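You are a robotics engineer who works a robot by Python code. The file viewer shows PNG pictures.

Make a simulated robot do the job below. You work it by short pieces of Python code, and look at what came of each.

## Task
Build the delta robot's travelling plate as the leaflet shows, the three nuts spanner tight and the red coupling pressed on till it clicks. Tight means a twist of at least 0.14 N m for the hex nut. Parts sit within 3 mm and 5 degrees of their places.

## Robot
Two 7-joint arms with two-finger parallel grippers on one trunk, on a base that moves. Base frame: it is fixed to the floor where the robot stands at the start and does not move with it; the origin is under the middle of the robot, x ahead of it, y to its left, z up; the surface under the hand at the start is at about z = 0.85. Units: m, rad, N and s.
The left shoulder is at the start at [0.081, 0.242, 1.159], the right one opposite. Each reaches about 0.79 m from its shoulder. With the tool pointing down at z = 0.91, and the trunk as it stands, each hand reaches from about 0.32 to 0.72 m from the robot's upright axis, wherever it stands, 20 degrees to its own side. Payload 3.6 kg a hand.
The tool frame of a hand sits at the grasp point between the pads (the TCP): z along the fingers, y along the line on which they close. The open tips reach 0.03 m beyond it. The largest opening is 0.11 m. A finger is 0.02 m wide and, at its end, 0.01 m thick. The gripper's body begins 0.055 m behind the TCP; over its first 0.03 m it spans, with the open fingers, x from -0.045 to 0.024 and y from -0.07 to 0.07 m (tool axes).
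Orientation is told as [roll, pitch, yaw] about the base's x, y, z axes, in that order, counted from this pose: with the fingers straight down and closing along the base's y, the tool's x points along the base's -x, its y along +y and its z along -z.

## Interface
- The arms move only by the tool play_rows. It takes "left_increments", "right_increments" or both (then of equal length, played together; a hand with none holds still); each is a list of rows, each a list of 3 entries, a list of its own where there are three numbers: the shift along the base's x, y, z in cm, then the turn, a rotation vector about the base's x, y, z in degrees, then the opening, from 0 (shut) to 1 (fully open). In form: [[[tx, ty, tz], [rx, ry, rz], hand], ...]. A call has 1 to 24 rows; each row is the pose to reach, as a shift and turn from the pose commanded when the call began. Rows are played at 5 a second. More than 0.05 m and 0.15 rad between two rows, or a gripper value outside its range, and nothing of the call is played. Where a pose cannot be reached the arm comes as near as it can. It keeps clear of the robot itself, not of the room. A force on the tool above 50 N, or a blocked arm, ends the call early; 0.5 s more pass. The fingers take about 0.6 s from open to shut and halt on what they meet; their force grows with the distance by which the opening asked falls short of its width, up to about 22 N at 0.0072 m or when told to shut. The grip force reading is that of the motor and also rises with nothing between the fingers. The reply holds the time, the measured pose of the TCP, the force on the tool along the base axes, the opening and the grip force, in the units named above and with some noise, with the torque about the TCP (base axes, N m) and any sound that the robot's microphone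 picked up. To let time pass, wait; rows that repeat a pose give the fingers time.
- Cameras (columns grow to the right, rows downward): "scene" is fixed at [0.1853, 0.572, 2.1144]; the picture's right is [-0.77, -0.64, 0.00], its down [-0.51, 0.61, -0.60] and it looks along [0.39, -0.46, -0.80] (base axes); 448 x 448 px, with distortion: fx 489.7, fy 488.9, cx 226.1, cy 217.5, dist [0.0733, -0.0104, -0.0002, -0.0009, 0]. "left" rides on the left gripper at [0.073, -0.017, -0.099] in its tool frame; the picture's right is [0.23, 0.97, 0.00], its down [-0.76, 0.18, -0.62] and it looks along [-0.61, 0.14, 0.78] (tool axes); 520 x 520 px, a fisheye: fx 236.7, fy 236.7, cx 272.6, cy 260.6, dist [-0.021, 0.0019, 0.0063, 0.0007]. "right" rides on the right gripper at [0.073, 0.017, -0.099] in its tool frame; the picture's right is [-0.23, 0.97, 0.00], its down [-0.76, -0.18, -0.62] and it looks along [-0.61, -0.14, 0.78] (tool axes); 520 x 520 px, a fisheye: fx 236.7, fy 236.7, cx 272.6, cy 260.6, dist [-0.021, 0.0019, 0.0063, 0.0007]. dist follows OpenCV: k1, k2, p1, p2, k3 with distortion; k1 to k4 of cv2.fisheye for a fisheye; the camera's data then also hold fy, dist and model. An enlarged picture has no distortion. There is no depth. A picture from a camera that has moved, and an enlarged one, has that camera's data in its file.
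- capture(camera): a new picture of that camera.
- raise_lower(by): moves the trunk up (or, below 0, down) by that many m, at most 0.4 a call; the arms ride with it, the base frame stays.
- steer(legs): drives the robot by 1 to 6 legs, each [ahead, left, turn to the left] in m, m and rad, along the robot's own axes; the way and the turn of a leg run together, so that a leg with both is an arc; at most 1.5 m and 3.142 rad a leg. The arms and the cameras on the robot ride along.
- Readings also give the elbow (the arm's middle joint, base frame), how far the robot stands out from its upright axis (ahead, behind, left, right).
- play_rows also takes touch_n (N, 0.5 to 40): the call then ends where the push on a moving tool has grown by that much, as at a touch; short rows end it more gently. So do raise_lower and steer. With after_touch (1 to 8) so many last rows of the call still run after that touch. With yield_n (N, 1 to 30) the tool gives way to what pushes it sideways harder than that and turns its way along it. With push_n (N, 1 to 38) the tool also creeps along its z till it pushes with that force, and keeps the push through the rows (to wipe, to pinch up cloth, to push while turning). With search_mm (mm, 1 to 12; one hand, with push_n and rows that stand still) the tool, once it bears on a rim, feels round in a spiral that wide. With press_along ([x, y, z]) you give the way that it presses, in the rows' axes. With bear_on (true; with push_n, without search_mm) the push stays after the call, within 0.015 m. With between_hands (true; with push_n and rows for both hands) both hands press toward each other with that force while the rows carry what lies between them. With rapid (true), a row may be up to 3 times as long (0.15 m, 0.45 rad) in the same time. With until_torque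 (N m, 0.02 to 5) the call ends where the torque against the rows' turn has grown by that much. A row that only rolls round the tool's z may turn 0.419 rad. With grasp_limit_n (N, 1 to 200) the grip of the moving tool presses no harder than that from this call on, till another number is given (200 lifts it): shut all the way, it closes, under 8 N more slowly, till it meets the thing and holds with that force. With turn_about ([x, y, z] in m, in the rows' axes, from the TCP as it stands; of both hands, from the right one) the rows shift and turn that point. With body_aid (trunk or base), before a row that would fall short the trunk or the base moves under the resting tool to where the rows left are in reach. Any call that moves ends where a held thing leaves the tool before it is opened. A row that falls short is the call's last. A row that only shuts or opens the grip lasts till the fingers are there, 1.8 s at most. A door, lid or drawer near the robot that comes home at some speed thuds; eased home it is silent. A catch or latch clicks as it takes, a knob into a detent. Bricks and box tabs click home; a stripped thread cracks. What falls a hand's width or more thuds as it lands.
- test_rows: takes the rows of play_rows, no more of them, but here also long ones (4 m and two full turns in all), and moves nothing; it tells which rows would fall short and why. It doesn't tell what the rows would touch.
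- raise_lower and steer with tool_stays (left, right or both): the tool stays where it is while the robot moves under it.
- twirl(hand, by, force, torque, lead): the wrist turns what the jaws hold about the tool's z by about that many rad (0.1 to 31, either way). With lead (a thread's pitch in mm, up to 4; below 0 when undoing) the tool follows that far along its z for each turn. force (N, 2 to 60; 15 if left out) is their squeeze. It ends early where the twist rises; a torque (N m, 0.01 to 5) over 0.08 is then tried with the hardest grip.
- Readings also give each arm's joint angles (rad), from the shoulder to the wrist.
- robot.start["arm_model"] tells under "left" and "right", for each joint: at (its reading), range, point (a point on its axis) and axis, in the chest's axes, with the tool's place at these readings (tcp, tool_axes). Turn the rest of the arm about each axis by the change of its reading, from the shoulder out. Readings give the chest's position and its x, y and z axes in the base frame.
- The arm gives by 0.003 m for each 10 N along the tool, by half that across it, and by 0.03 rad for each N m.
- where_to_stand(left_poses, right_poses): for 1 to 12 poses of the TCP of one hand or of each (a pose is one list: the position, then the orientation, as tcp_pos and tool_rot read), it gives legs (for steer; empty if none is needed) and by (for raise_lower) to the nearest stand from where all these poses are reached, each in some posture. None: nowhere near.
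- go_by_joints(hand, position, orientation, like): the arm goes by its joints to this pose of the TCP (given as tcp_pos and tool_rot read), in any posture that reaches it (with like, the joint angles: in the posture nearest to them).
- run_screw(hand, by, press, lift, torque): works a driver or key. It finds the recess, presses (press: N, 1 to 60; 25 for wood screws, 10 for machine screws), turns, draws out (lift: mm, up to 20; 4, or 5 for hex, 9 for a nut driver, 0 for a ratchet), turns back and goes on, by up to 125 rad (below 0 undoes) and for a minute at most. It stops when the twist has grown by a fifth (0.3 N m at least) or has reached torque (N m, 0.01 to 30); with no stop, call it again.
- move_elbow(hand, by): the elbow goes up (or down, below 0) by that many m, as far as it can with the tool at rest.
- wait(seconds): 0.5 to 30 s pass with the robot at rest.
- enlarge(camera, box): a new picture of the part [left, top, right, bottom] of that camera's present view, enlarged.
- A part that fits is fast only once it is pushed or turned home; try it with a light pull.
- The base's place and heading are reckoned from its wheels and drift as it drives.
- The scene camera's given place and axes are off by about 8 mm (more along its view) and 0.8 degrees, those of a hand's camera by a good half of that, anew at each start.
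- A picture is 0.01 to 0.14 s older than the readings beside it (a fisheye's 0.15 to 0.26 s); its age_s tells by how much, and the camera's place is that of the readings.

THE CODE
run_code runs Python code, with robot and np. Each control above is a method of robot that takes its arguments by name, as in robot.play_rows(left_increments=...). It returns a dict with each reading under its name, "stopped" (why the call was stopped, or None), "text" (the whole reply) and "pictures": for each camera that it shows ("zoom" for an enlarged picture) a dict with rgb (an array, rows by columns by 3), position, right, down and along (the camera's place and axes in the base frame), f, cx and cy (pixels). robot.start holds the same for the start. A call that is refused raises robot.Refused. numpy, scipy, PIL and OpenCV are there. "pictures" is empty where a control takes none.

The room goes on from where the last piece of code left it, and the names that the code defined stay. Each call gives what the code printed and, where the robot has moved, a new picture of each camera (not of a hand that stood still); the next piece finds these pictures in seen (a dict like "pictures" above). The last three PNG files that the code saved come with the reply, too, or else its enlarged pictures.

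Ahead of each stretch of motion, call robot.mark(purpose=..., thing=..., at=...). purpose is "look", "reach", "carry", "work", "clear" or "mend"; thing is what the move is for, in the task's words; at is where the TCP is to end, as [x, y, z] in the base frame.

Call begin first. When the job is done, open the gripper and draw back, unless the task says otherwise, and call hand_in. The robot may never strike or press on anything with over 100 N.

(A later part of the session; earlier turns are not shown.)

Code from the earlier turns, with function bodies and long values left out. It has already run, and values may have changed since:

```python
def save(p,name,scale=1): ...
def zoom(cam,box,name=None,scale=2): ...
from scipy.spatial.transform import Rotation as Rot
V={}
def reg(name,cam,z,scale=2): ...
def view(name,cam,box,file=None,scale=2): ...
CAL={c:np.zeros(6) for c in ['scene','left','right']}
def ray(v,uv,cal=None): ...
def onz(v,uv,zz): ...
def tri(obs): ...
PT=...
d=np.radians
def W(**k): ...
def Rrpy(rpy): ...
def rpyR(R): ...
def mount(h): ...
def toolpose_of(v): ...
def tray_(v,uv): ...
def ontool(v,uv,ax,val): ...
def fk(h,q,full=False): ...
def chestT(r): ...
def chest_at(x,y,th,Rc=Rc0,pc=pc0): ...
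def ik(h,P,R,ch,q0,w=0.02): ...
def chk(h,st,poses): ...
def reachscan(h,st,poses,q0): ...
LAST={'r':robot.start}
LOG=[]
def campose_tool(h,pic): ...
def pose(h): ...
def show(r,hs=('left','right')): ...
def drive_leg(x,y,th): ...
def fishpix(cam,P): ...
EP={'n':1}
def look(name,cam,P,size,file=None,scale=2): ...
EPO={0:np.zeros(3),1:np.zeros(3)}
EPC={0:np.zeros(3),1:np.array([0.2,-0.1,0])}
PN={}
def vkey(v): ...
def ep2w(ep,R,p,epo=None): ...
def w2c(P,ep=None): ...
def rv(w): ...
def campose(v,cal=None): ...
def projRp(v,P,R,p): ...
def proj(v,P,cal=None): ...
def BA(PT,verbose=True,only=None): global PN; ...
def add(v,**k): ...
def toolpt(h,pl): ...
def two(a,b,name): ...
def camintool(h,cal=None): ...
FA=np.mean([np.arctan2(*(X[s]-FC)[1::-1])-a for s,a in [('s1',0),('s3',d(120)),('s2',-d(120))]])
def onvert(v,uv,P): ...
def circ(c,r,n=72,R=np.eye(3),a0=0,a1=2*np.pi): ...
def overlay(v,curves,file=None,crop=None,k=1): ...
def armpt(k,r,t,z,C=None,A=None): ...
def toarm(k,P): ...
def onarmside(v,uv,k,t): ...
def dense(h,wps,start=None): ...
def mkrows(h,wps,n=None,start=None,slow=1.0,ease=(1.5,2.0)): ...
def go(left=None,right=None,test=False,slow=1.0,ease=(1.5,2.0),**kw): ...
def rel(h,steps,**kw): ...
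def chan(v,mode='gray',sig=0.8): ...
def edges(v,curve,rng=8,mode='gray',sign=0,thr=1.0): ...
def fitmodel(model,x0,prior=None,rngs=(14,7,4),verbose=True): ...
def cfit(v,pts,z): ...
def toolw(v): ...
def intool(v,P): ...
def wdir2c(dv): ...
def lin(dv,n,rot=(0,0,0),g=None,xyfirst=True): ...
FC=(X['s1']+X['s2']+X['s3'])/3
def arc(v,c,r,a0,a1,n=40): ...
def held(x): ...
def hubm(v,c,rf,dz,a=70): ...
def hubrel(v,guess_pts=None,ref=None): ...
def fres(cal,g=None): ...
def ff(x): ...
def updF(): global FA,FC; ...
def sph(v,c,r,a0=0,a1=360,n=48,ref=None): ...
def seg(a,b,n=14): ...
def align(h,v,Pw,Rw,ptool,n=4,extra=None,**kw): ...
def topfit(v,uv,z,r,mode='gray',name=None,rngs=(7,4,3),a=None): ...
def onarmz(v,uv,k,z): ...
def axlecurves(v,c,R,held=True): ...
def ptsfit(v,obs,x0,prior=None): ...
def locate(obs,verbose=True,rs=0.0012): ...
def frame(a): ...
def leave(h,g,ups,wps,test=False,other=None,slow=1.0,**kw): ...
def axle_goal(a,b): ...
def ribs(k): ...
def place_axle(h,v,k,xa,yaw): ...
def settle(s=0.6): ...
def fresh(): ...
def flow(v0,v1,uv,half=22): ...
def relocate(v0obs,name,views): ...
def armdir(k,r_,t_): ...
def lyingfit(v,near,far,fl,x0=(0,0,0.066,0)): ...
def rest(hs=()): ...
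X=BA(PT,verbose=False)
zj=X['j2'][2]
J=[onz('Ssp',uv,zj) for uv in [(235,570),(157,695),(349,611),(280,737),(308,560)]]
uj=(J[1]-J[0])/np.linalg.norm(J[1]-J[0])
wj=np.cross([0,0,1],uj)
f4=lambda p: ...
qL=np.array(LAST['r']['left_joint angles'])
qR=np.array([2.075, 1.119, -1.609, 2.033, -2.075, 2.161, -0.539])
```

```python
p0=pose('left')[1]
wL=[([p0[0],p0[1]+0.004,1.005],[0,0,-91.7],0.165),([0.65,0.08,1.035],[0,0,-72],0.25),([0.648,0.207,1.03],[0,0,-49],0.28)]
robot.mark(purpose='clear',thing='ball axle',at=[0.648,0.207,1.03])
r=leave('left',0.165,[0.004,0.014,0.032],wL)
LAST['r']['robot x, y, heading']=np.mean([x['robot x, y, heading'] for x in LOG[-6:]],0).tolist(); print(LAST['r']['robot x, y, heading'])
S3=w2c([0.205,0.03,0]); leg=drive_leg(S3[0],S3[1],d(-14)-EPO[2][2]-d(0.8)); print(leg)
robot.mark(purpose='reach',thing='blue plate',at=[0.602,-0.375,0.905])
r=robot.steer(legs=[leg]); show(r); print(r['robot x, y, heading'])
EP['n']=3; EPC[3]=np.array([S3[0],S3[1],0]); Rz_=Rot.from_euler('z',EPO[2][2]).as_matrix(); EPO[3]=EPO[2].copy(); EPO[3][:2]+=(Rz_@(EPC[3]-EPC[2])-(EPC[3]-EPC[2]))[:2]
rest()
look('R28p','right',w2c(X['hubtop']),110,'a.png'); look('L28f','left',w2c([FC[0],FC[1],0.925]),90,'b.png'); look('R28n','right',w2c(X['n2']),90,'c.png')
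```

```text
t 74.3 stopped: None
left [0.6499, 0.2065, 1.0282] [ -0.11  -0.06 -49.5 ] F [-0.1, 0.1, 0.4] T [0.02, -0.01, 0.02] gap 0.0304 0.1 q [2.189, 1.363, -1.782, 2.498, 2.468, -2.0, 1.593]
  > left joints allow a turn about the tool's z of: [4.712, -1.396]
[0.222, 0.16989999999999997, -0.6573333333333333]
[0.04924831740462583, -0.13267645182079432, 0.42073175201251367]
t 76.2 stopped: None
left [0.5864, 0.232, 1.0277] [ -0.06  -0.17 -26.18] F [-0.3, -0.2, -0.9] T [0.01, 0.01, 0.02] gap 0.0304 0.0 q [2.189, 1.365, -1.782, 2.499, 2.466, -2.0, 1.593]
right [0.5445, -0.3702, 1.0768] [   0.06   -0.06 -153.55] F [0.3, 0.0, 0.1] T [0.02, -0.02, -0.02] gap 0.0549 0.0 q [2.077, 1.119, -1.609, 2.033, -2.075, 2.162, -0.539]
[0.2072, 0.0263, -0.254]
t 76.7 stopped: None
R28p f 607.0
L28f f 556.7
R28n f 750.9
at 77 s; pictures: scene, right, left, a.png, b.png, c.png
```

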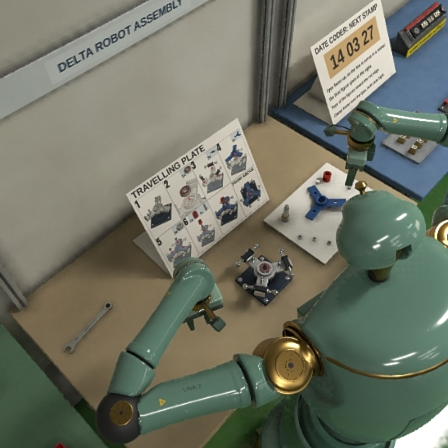

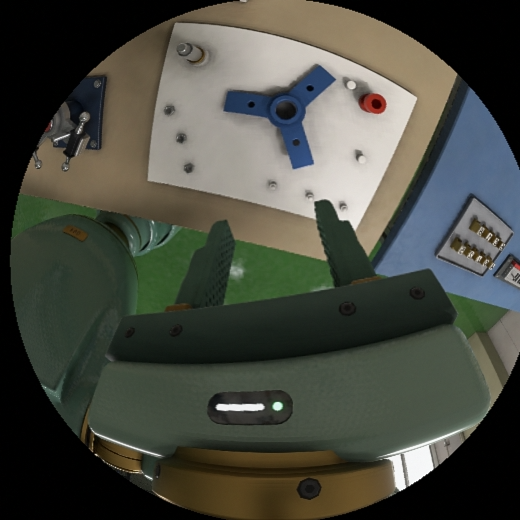

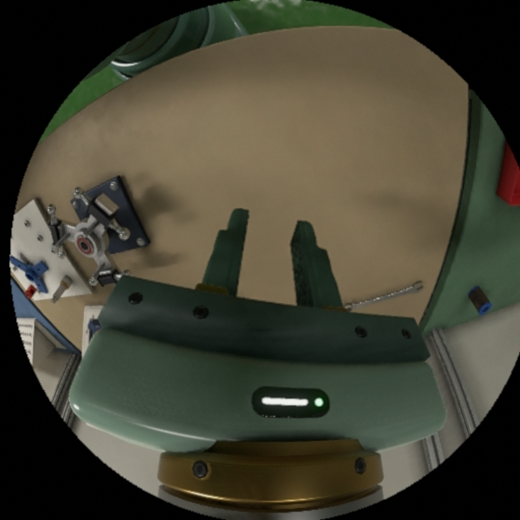

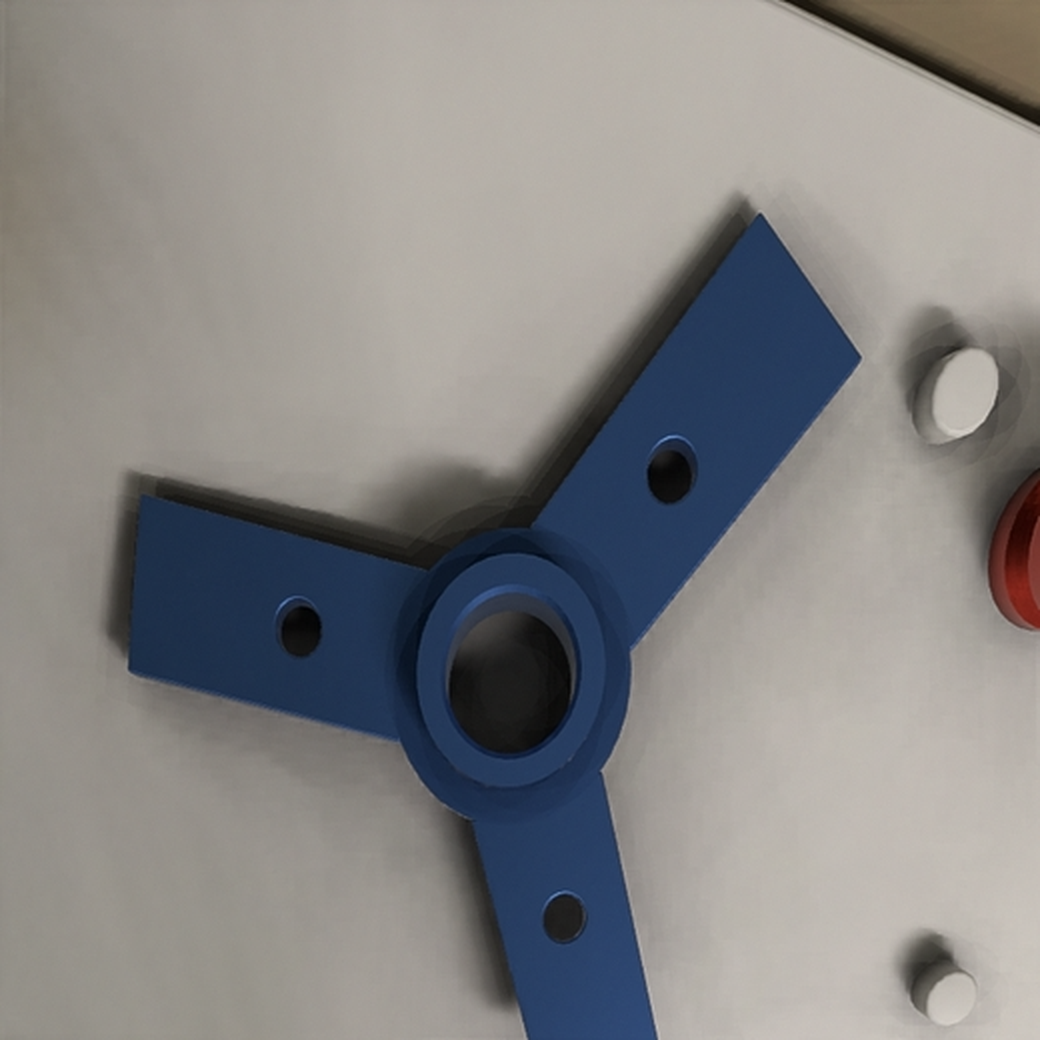

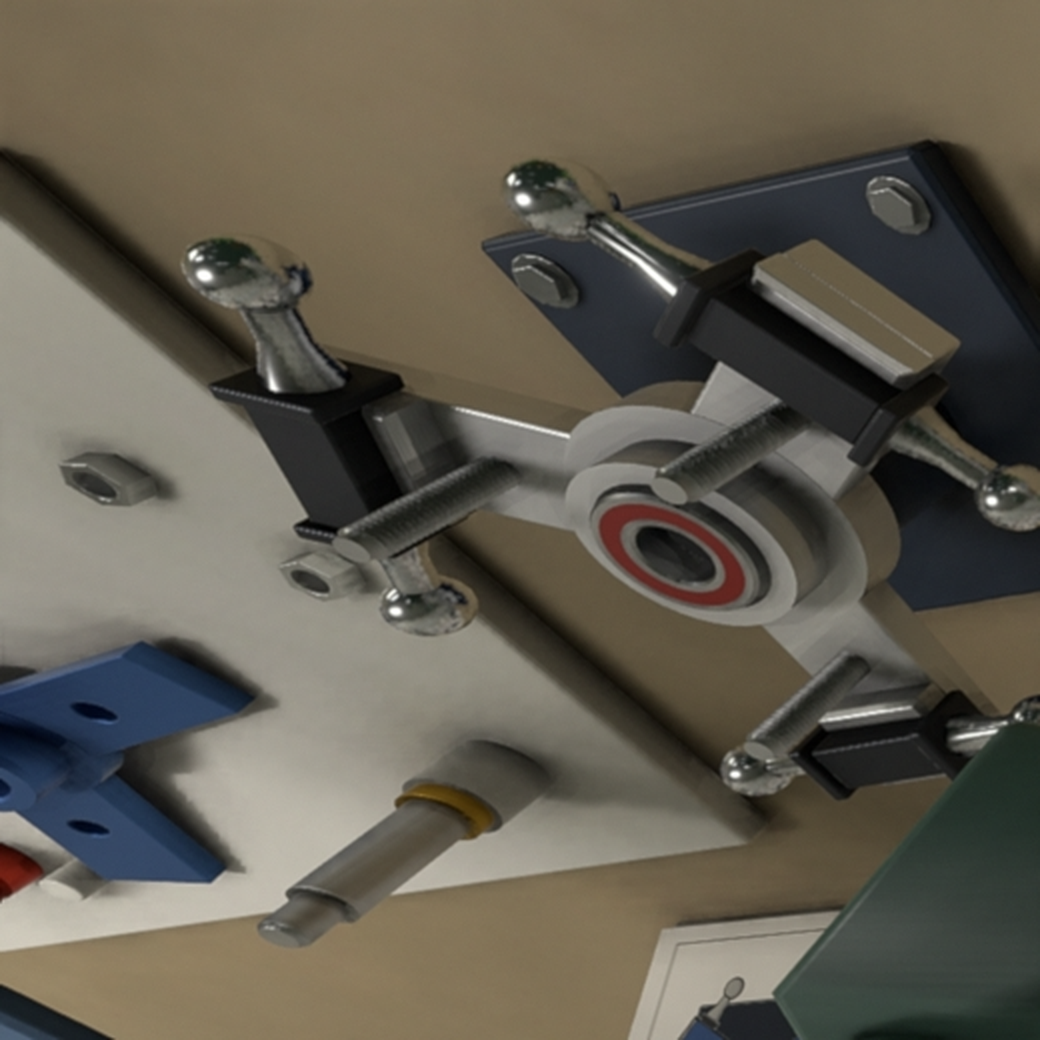

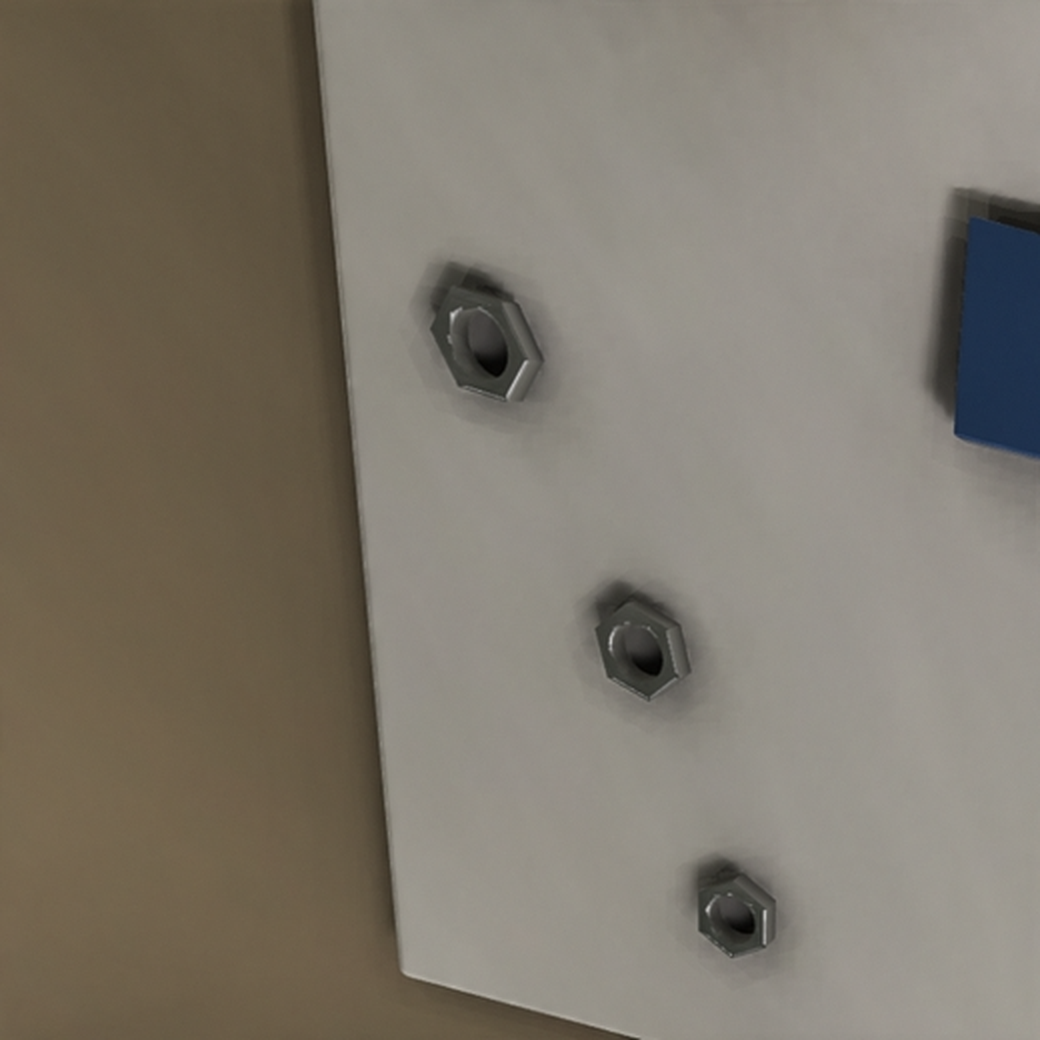

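```python
add('R28p',h3=(298,627),h1=(672,471),h2=(564,917),c3a=(128,670),c3b=(142,495),c1b=(761,213),c1a=(861,357),hubtop=(510,673)); add('R28n',n1=(480,343),n2=(636,651),n3=(731,918),Tc=(402,972))
add('L28f',s2=(351,549),s3=(670,490),s1=(758,752),b2=(539,283),b3=(893,207),n2=(92,484),n1=(309,581),shaft=(281,936),h3=(95,712),h1=(88,827),bearin=topfit('L28f',(672,556),0.9222,0.0138,'logred'))
X=BA(PT,verbose=False); updF(); print(EPO[3],CAL)
for v in ['R28p','R28n','L28f']: print(v,PN[vkey(v)],[(n,np.round(proj(v,X[n])[0]-uv).tolist()) for n in PT for vv,uv in PT[n] if vv==v and np.abs(proj(v,X[n])[0]-uv).max()>1.8])
Pp=np.array([X[n] for n in ['h1','h2','h3','c1a','c1b','c2a','c2b','c3a','c3b']]); Pc=Pp.mean(0); nrm=np.linalg.svd(Pp-Pc)[2][2]; nrm*=np.sign(nrm[2])
print('centre',Pc,'normal',nrm,np.degrees(np.arccos(nrm[2])),'off plane',np.round((Pp-Pc)@nrm*1000,2),'radii',np.round(np.linalg.norm(Pp-Pc,axis=1)*1000,1),'hub',(X['hubtop']-Pc)@nrm,X['hubtop']-Pc-nrm*((X['hubtop']-Pc)@nrm))
e1=X['c1a']+X['c1b']-2*Pc; e1-=nrm*(e1@nrm); e1/=np.linalg.norm(e1); Rp=np.array([e1,np.cross(nrm,e1),nrm]).T; print(np.round((Pp-Pc)@Rp*1000,1))
xh=fitmodel(lambda x:[(v,circ(Pc+Rp@[x[0],x[1],x[2]],x[3],R=Rp),'gray',0) for v in ('R28p','R16p','Rp','Sp')],[0,0,0.011,0.0172],rngs=(7,4,3))
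xo=fitmodel(lambda x:[(v,circ(X[n],x[0],24,R=Rp),'gray',0) for v in ('R28p','R16p') for n in ('h1','h2','h3')],[0.0047],rngs=(4,3))
overlay('Rp',[circ(Pc+Rp@xh[:3],xh[3],R=Rp),circ(Pc,xh[3],R=Rp),circ(Pc,0.0235,R=Rp),circ(Pc-nrm*0.005,0.0235,R=Rp),circ(X['h3'],xo[0],R=Rp),circ(X['h2']-nrm*0.005,xo[0],R=Rp)],'a.png',crop=(250,330,800,720),k=2)
```

```text
fit [ 0.5787 -0.0423  0.0136] n [36] med res 0.02
[ 0.5781 -0.0379  0.9415] -3.311529000787684
[-0.0053 -0.0017 -0.0089] {'scene': array([-0.0035, -0.0057,  0.0017, -0.0026, -0.008 ,  0.0142]), 'left': array([ 0.001 ,  0.    , -0.0073,  0.0002,  0.0006,  0.007 ]), 'right': array([-0.0004,  0.002 , -0.002 ,  0.    ,  0.0015, -0.0026])}
R28p [-0.0001 -0.0002 -0.0016 -0.0001 -0.0002  0.0005] [('hubtop', [0.0, 2.0])]
R28n [-0.0001 -0.0002 -0.0016 -0.0001 -0.0002  0.0005] []
L28f [ 0.0001  0.0002 -0.0005 -0.     -0.0003 -0.0004] [('n2', [2.0, -0.0])]
centre [ 0.6005 -0.3751  0.8753] normal [0.1382 0.0834 0.9869] 9.290436738909937 off plane [ 0.    0.12 -0.16  0.26 -0.17  0.17 -0.32  0.25 -0.16] radii [43.1 43.1 43.  76.8 76.8 76.9 77.  76.8 77.1] hub 0.011180665239277233 [-0.0001 -0.      0.    ]
[[ 43.1  -0.1   0. ]
 [-21.6 -37.3   0.1]
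 [-21.4  37.3  -0.2]
 [ 75.5 -13.8   0.3]
 [ 75.6  13.8  -0.2]
 [-49.8 -58.7   0.2]
 [-25.9 -72.5  -0.3]
 [-49.5  58.7   0.3]
 [-26.   72.6  -0.2]]
fit [-0.0001 -0.      0.0124  0.018 ] n [72, 57, 71, 72] med res 0.35
fit [0.0046] n [24, 24, 24, 24, 24, 24] med res 1.11
at 77 s; pictures: a.png
```

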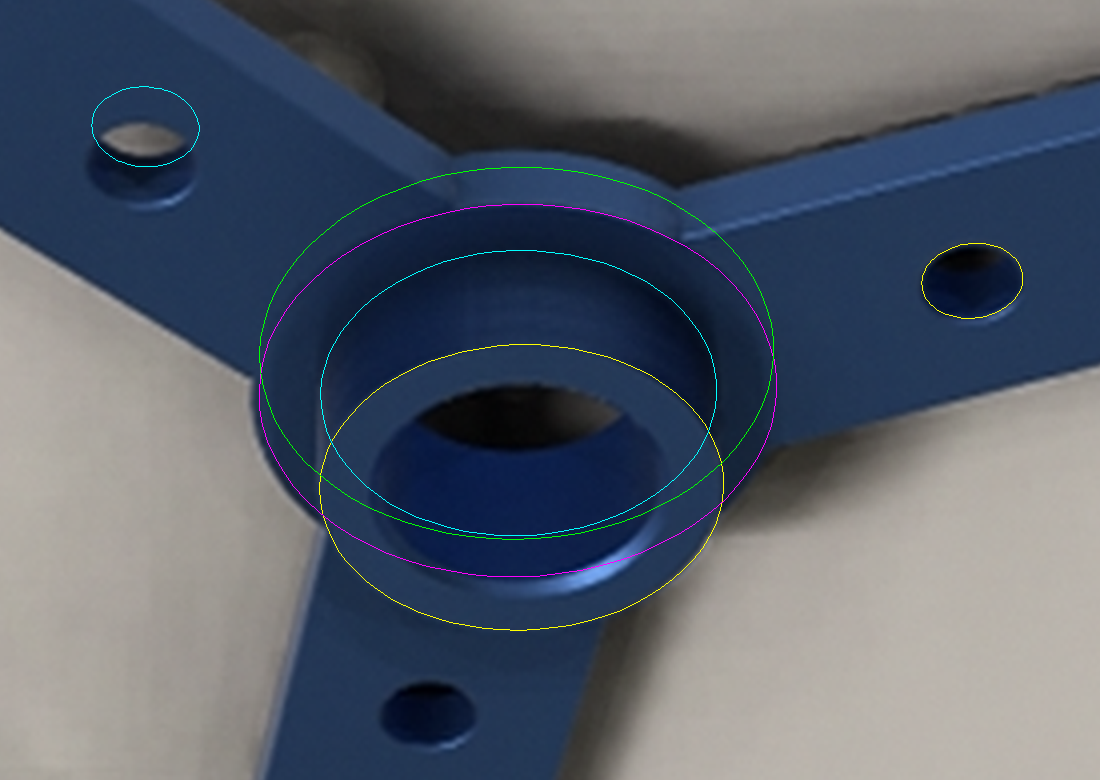

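```python
def Rw2c(R): return Rot.from_euler('z',-EPO[EP['n']][2]).as_matrix()@R
Rpt=rv([0,0,d(60)])@np.diag([1.,-1,-1]); Rg=Rp@Rpt; og=np.degrees(rpyR(Rw2c(Rg))); Pg=Pc+nrm*0.0325; print(og,Pg)
wR=[(w2c(Pg+nrm*0.07),og,0.5),(w2c(Pg+nrm*0.035),og,0.5)]
go(right=wR,test=True)
robot.mark(purpose='reach',thing='blue plate',at=w2c(Pg).tolist())
r=go(right=wR,slow=1.2); rest()
look('R29p','right',w2c(Pc),230,'a.png')
```

```text
[   0.0287   -9.2904 -148.5648] [ 0.605  -0.3724  0.9073]
6 every row is in reach
t 78.5 stopped: None
right [0.6197, -0.3643, 0.9395] [   0.17   -9.34 -148.63] F [-0.9, -0.3, 0.3] T [0.02, 0.02, -0.02] gap 0.0549 0.0 q [1.794, 0.827, -1.74, 1.702, -2.18, 1.951, -0.571]
  > right joints allow a turn about the tool's z of: [4.014, -2.443]
t 79.0 stopped: None
R29p f 382.3
at 79 s; pictures: scene, right, a.png
```

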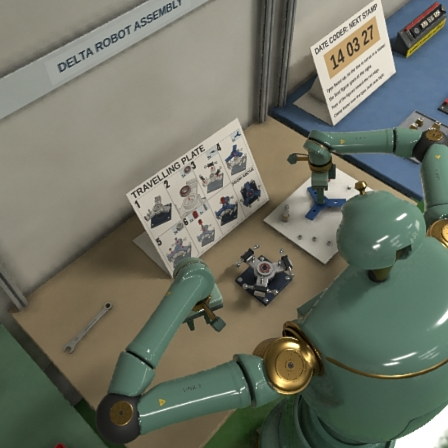

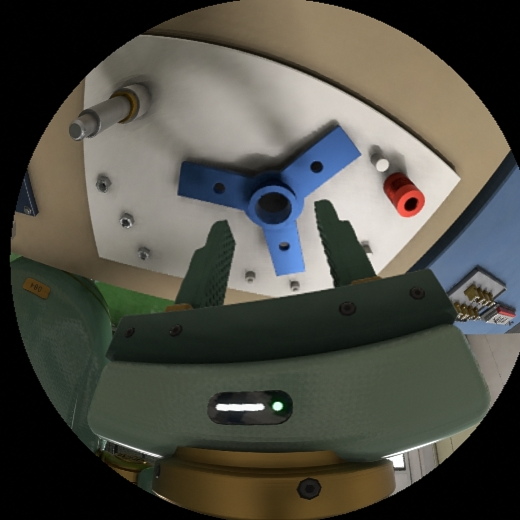

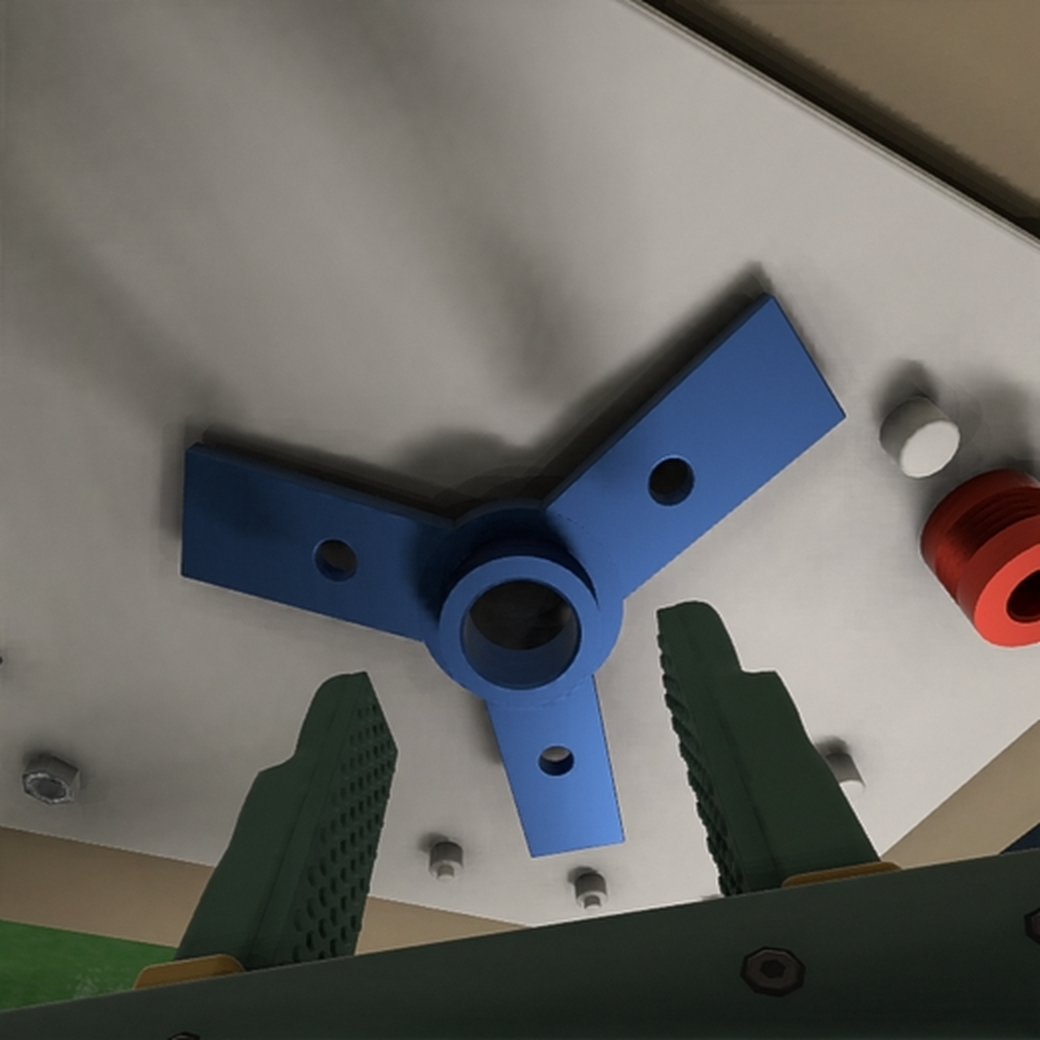

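```python
v='R29p'
locate([(v,X[n],uv) for n,uv in dict(h3=(335,560),h1=(671,481),h2=(556,761),c3a=(181,576),c3b=(187,450),c1b=(771,295),c1a=(846,416),c2a=(531,857),c2b=(625,842),n3=(47,785)).items()])
look('R29s','right',w2c(X['shaft']-[0,0,0.03]),80,'a.png'); look('R29c','right',w2c(X['coup']-[0,0,0.012]),64,'b.png')
dv,rot=align('right',v,Pc,Rg,[0,0,0.0325])
r=rel('right',lin(dv,5,rot,xyfirst=False)+[(dv,rot,None),(dv,rot,0.0)])
look('R30p','right',toolpt('right',[0,0,0.03]),250,'c.png')
```

```text
PN [-0.3 -0.7 -1.2] [ 0.01  0.01 -0.02] res [ 0.6 -1.4  0.1 -0.2  0.   0.1  0.8 -1.  -1.8 -0.5  0.5  0.4 -0.8  1.2  0.9  0.9 -0.5 -0.9  0.4  1.6]
R29s f 323.9
R29c f 1132.1
shift [-0.0053 -0.0033 -0.0327] turn [-0.0467  0.0251  0.0295]
t 81.2 stopped: None
right [0.6133, -0.3681, 0.9094] [   0.06   -9.45 -148.63] F [-0.1, -0.8, -0.1] T [0.01, 0.02, -0.03] gap 0.0357 22.6 q [1.724, 0.843, -1.745, 1.707, -2.201, 1.881, -0.538]
  > right joints allow a turn about the tool's z of: [3.84, -2.618]
R30p f 358.1
at 81 s; pictures: scene, right, a.png, b.png, c.png
```

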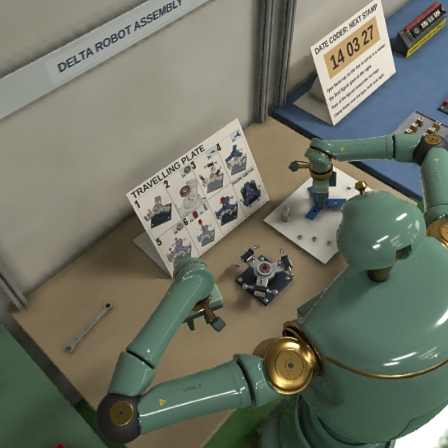

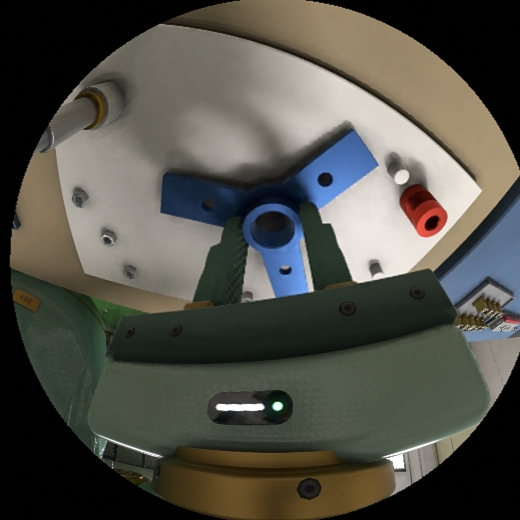

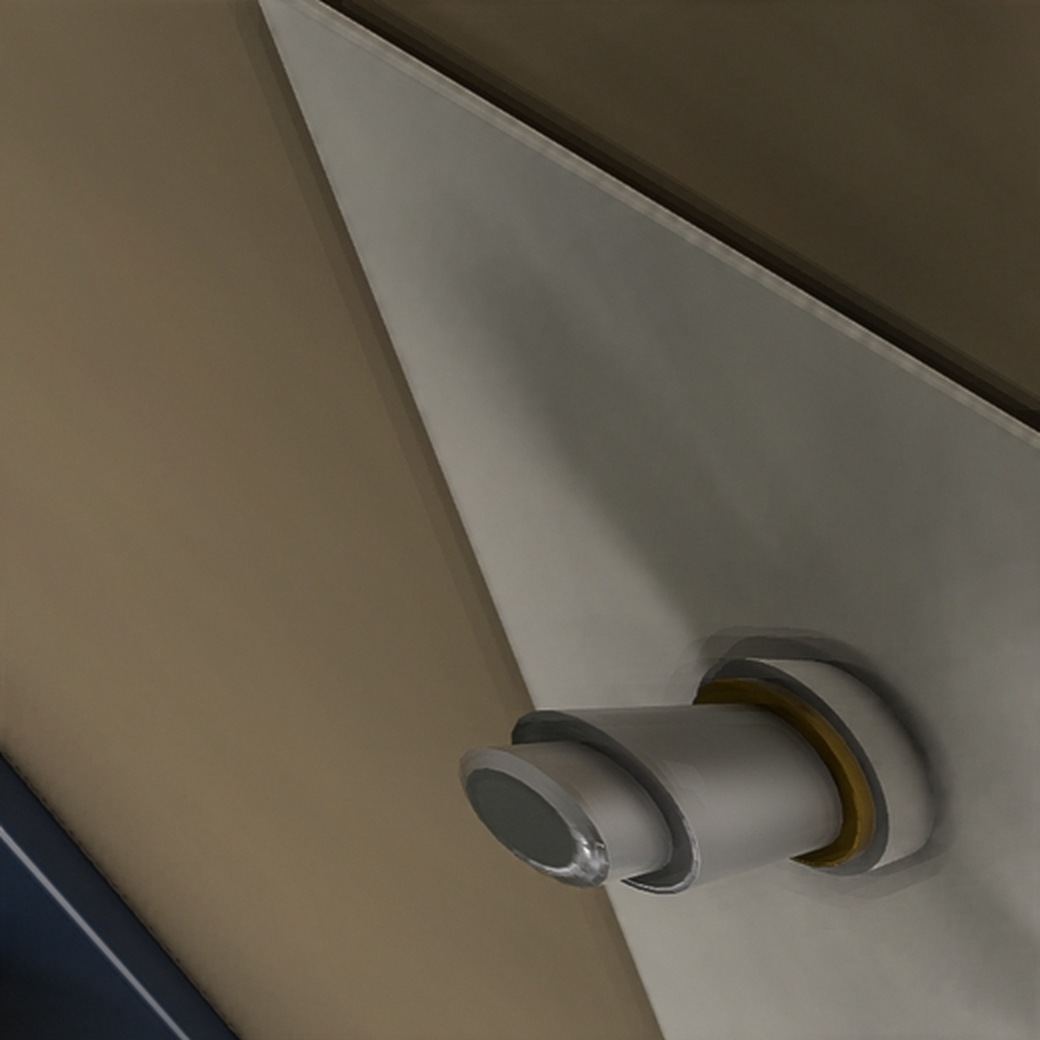

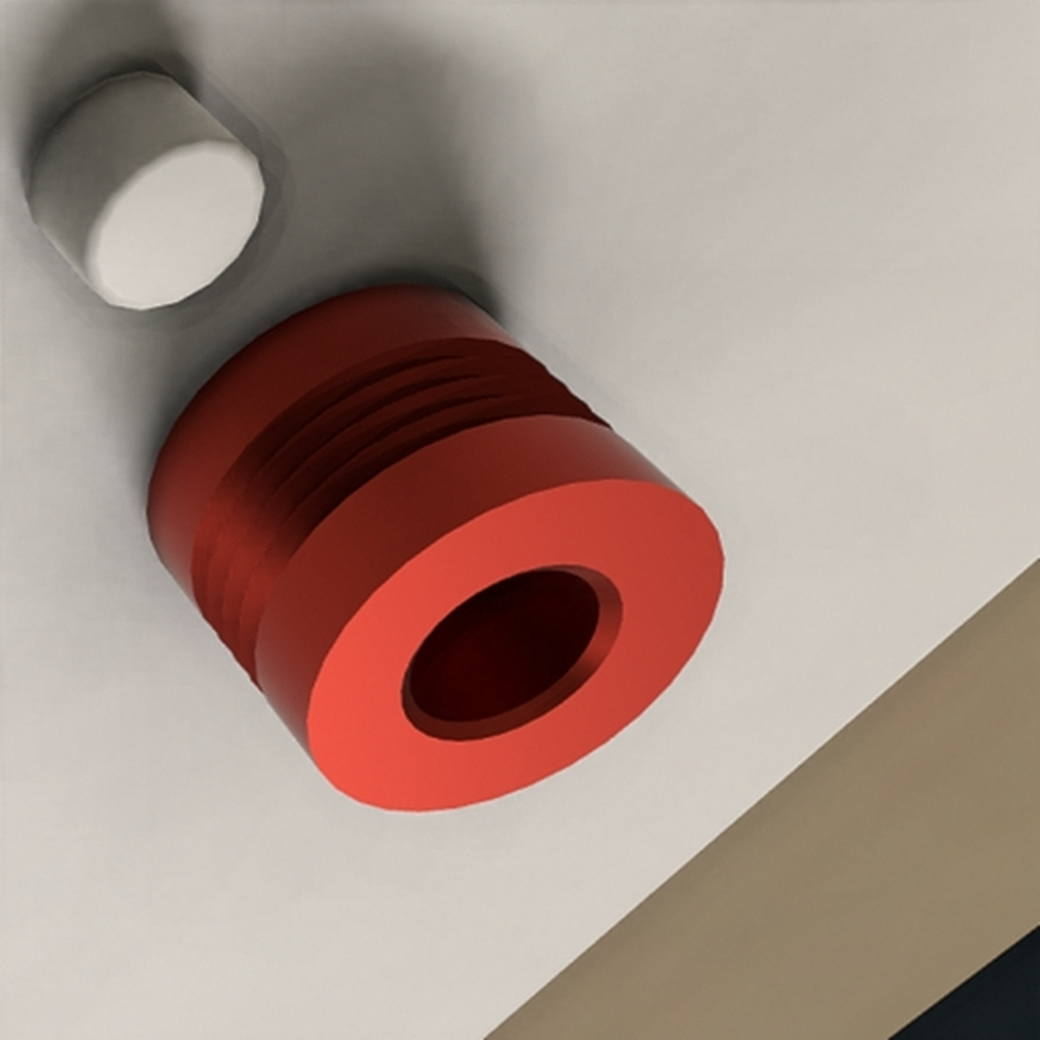

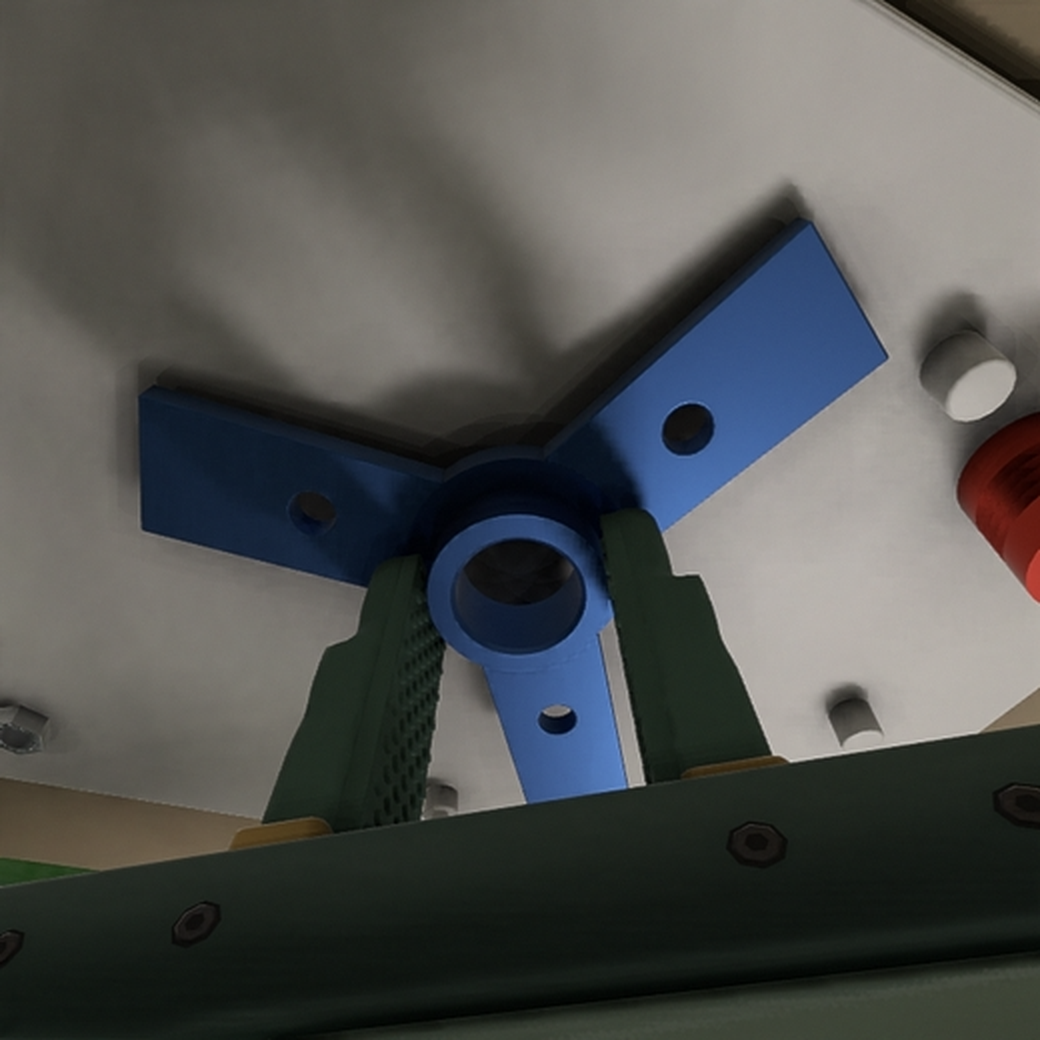

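```python
Fc=w2c(FC); yg=np.degrees(FA-EPO[3][2])+60-180; p0=pose('right')[1]; o0=np.degrees(rpyR(pose('right')[0]))
wR=[(p0+[0.001,0.001,0.03],o0,None),([p0[0]-0.01,p0[1]+0.03,1.0],[0,-4,-143],None),([Fc[0],Fc[1]-0.07,1.025],[0,0,-127],None),([Fc[0],Fc[1],0.992],[0,0,yg],None)]
go(right=wR,test=True)
robot.mark(purpose='carry',thing='blue plate',at=[Fc[0],Fc[1],0.962])
r=go(right=wR,slow=1.15); rest(('right',))
look('R31p','right',toolpt('right',[0,0,0.04]),250,'a.png'); look('L31f','left',w2c([FC[0],FC[1],0.945]),80,'b.png'); look('S31','scene',[FC[0],FC[1],0.94],75,'c.png')
```

```text
13 every row is in reach
t 84.4 stopped: None
right [0.5869, -0.033, 0.9928] [  -0.29   -0.06 -122.9 ] F [0.9, 0.1, -1.0] T [0.0, -0.02, -0.02] gap 0.0357 21.7 q [1.806, 0.127, -1.557, 1.838, -2.119, 1.913, -0.162]
  > right joints allow a turn about the tool's z of: [3.491, -2.967]
t 84.9 stopped: None
right [0.5866, -0.0335, 0.9928] [  -0.29    0.06 -122.9 ] F [0.1, 0.5, -0.7] T [0.0, 0.01, -0.05] gap 0.0357 22.3 q [1.806, 0.129, -1.557, 1.841, -2.121, 1.913, -0.162]
R31p f 350.4
L31f f 588.0
S31 f 2926.7
at 85 s; pictures: scene, right, a.png, b.png, c.png
```

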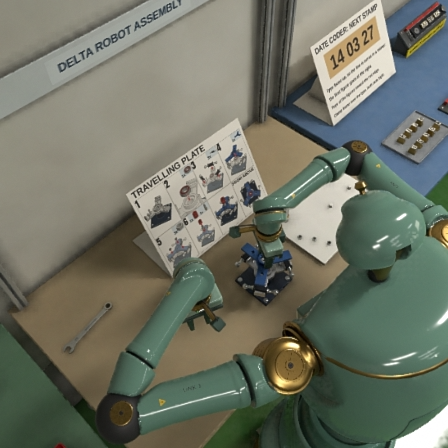

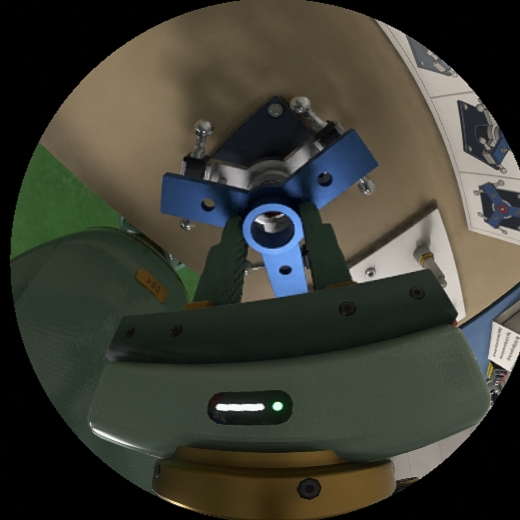

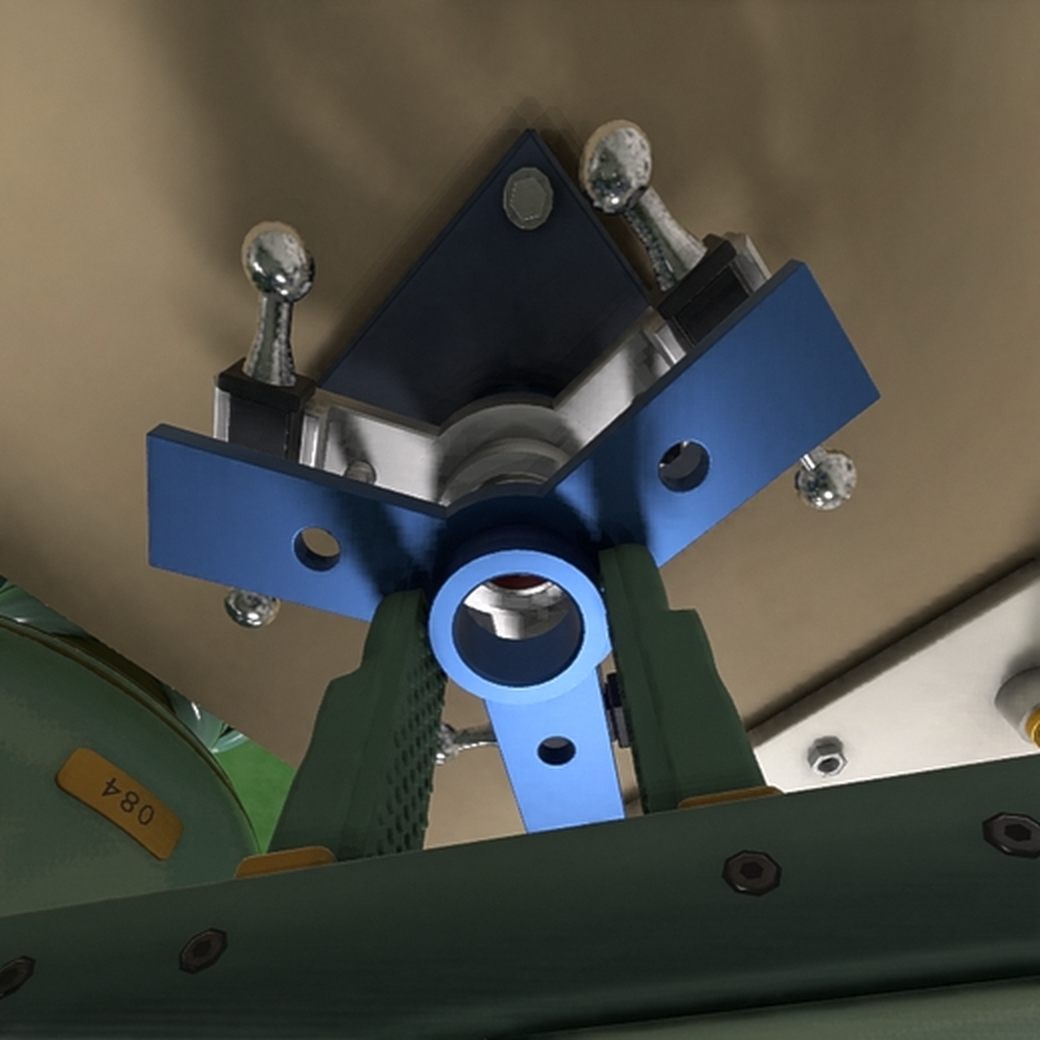

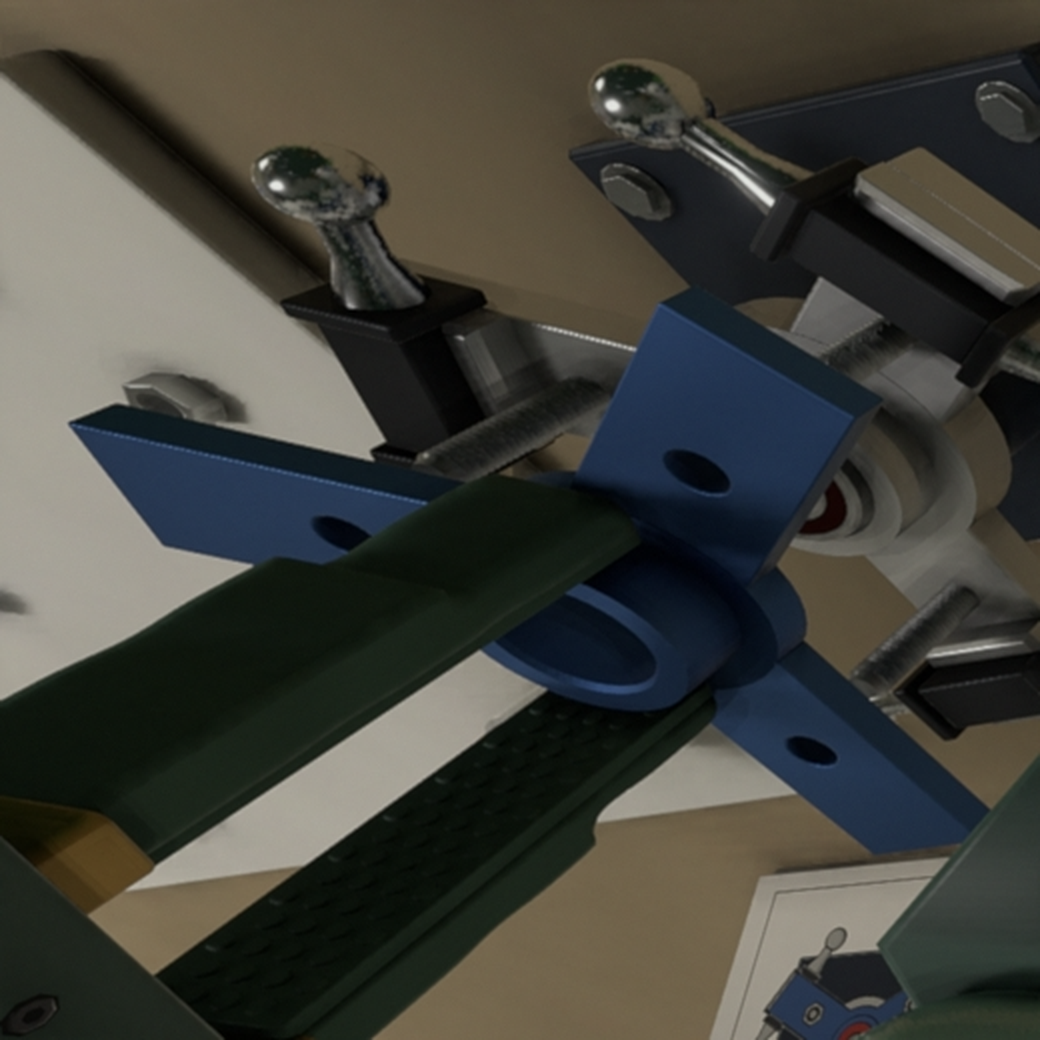

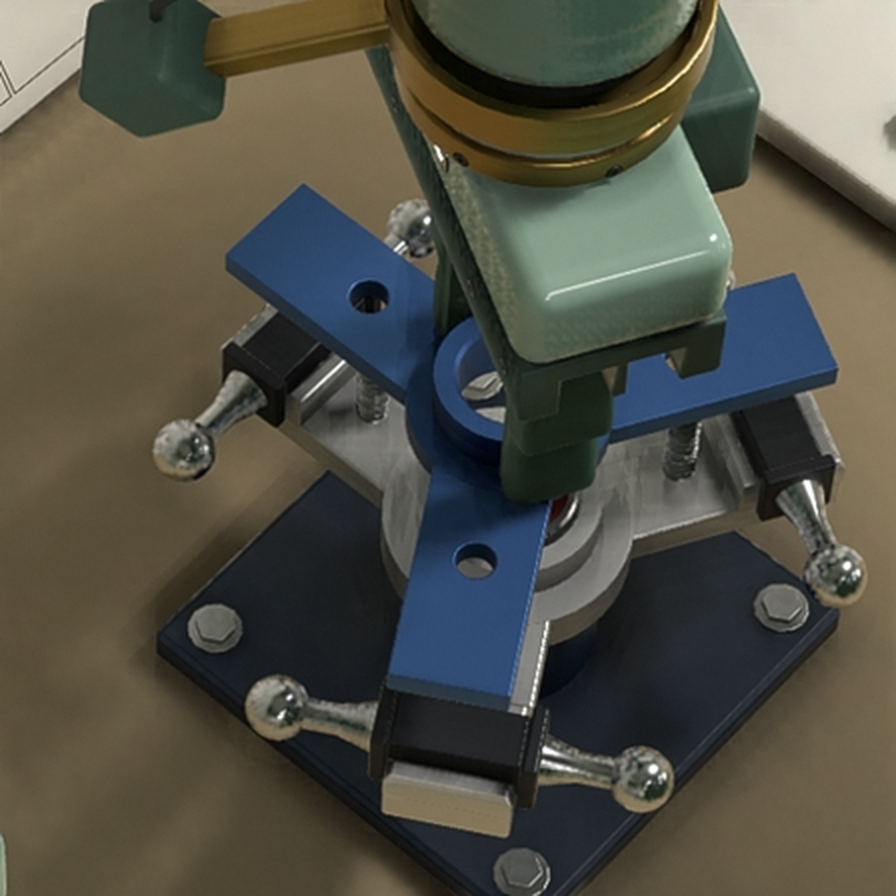

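```python
def pin(v,ref):
    for k in ('R','p','t','ep'): V[v][k]=V[ref][k]
pin('L31f','L28f')
for n in ('b2','b3'): flow('L28f','L31f',dict(PT[n])['L28f'])
PL={'h1':[.043,0,0],'h3':[-.0215,.03724,0],'h2':[-.0215,-.03724,0]}
for k,a in ((1,0),(3,120),(2,240)):
    for s_,t_ in (('a',-0.0139),('b',0.0139)): PL[f'c{k}{s_}']=(rv([0,0,d(a)])@[0.0756,t_,0]).tolist()
print({n:np.round((X[n]-Pc)@Rp*1000,1).tolist() for n in PL},{n:np.round(np.array(PL[n])*1000,1).tolist() for n in PL})
look('R31f','right',toolpt('right',[0.03,0,0.07]),130,'a.png')
```

```text
moved [-2.8 -0.4]
moved [-10.4 -17.8]
{'h1': [43.1, -0.1, 0.0], 'h3': [-21.4, 37.3, -0.2], 'h2': [-21.6, -37.3, 0.1], 'c1a': [75.5, -13.8, 0.3], 'c1b': [75.6, 13.8, -0.2], 'c3a': [-49.5, 58.7, 0.3], 'c3b': [-26.0, 72.6, -0.2], 'c2a': [-49.8, -58.7, 0.2], 'c2b': [-25.9, -72.5, -0.3]} {'h1': [43.0, 0.0, 0.0], 'h3': [-21.5, 37.2, 0.0], 'h2': [-21.5, -37.2, 0.0], 'c1a': [75.6, -13.9, 0.0], 'c1b': [75.6, 13.9, 0.0], 'c3a': [-25.8, 72.4, 0.0], 'c3b': [-49.8, 58.5, 0.0], 'c2a': [-49.8, -58.5, 0.0], 'c2b': [-25.8, -72.4, 0.0]}
R31f f 717.6
at 85 s; pictures: a.png
```

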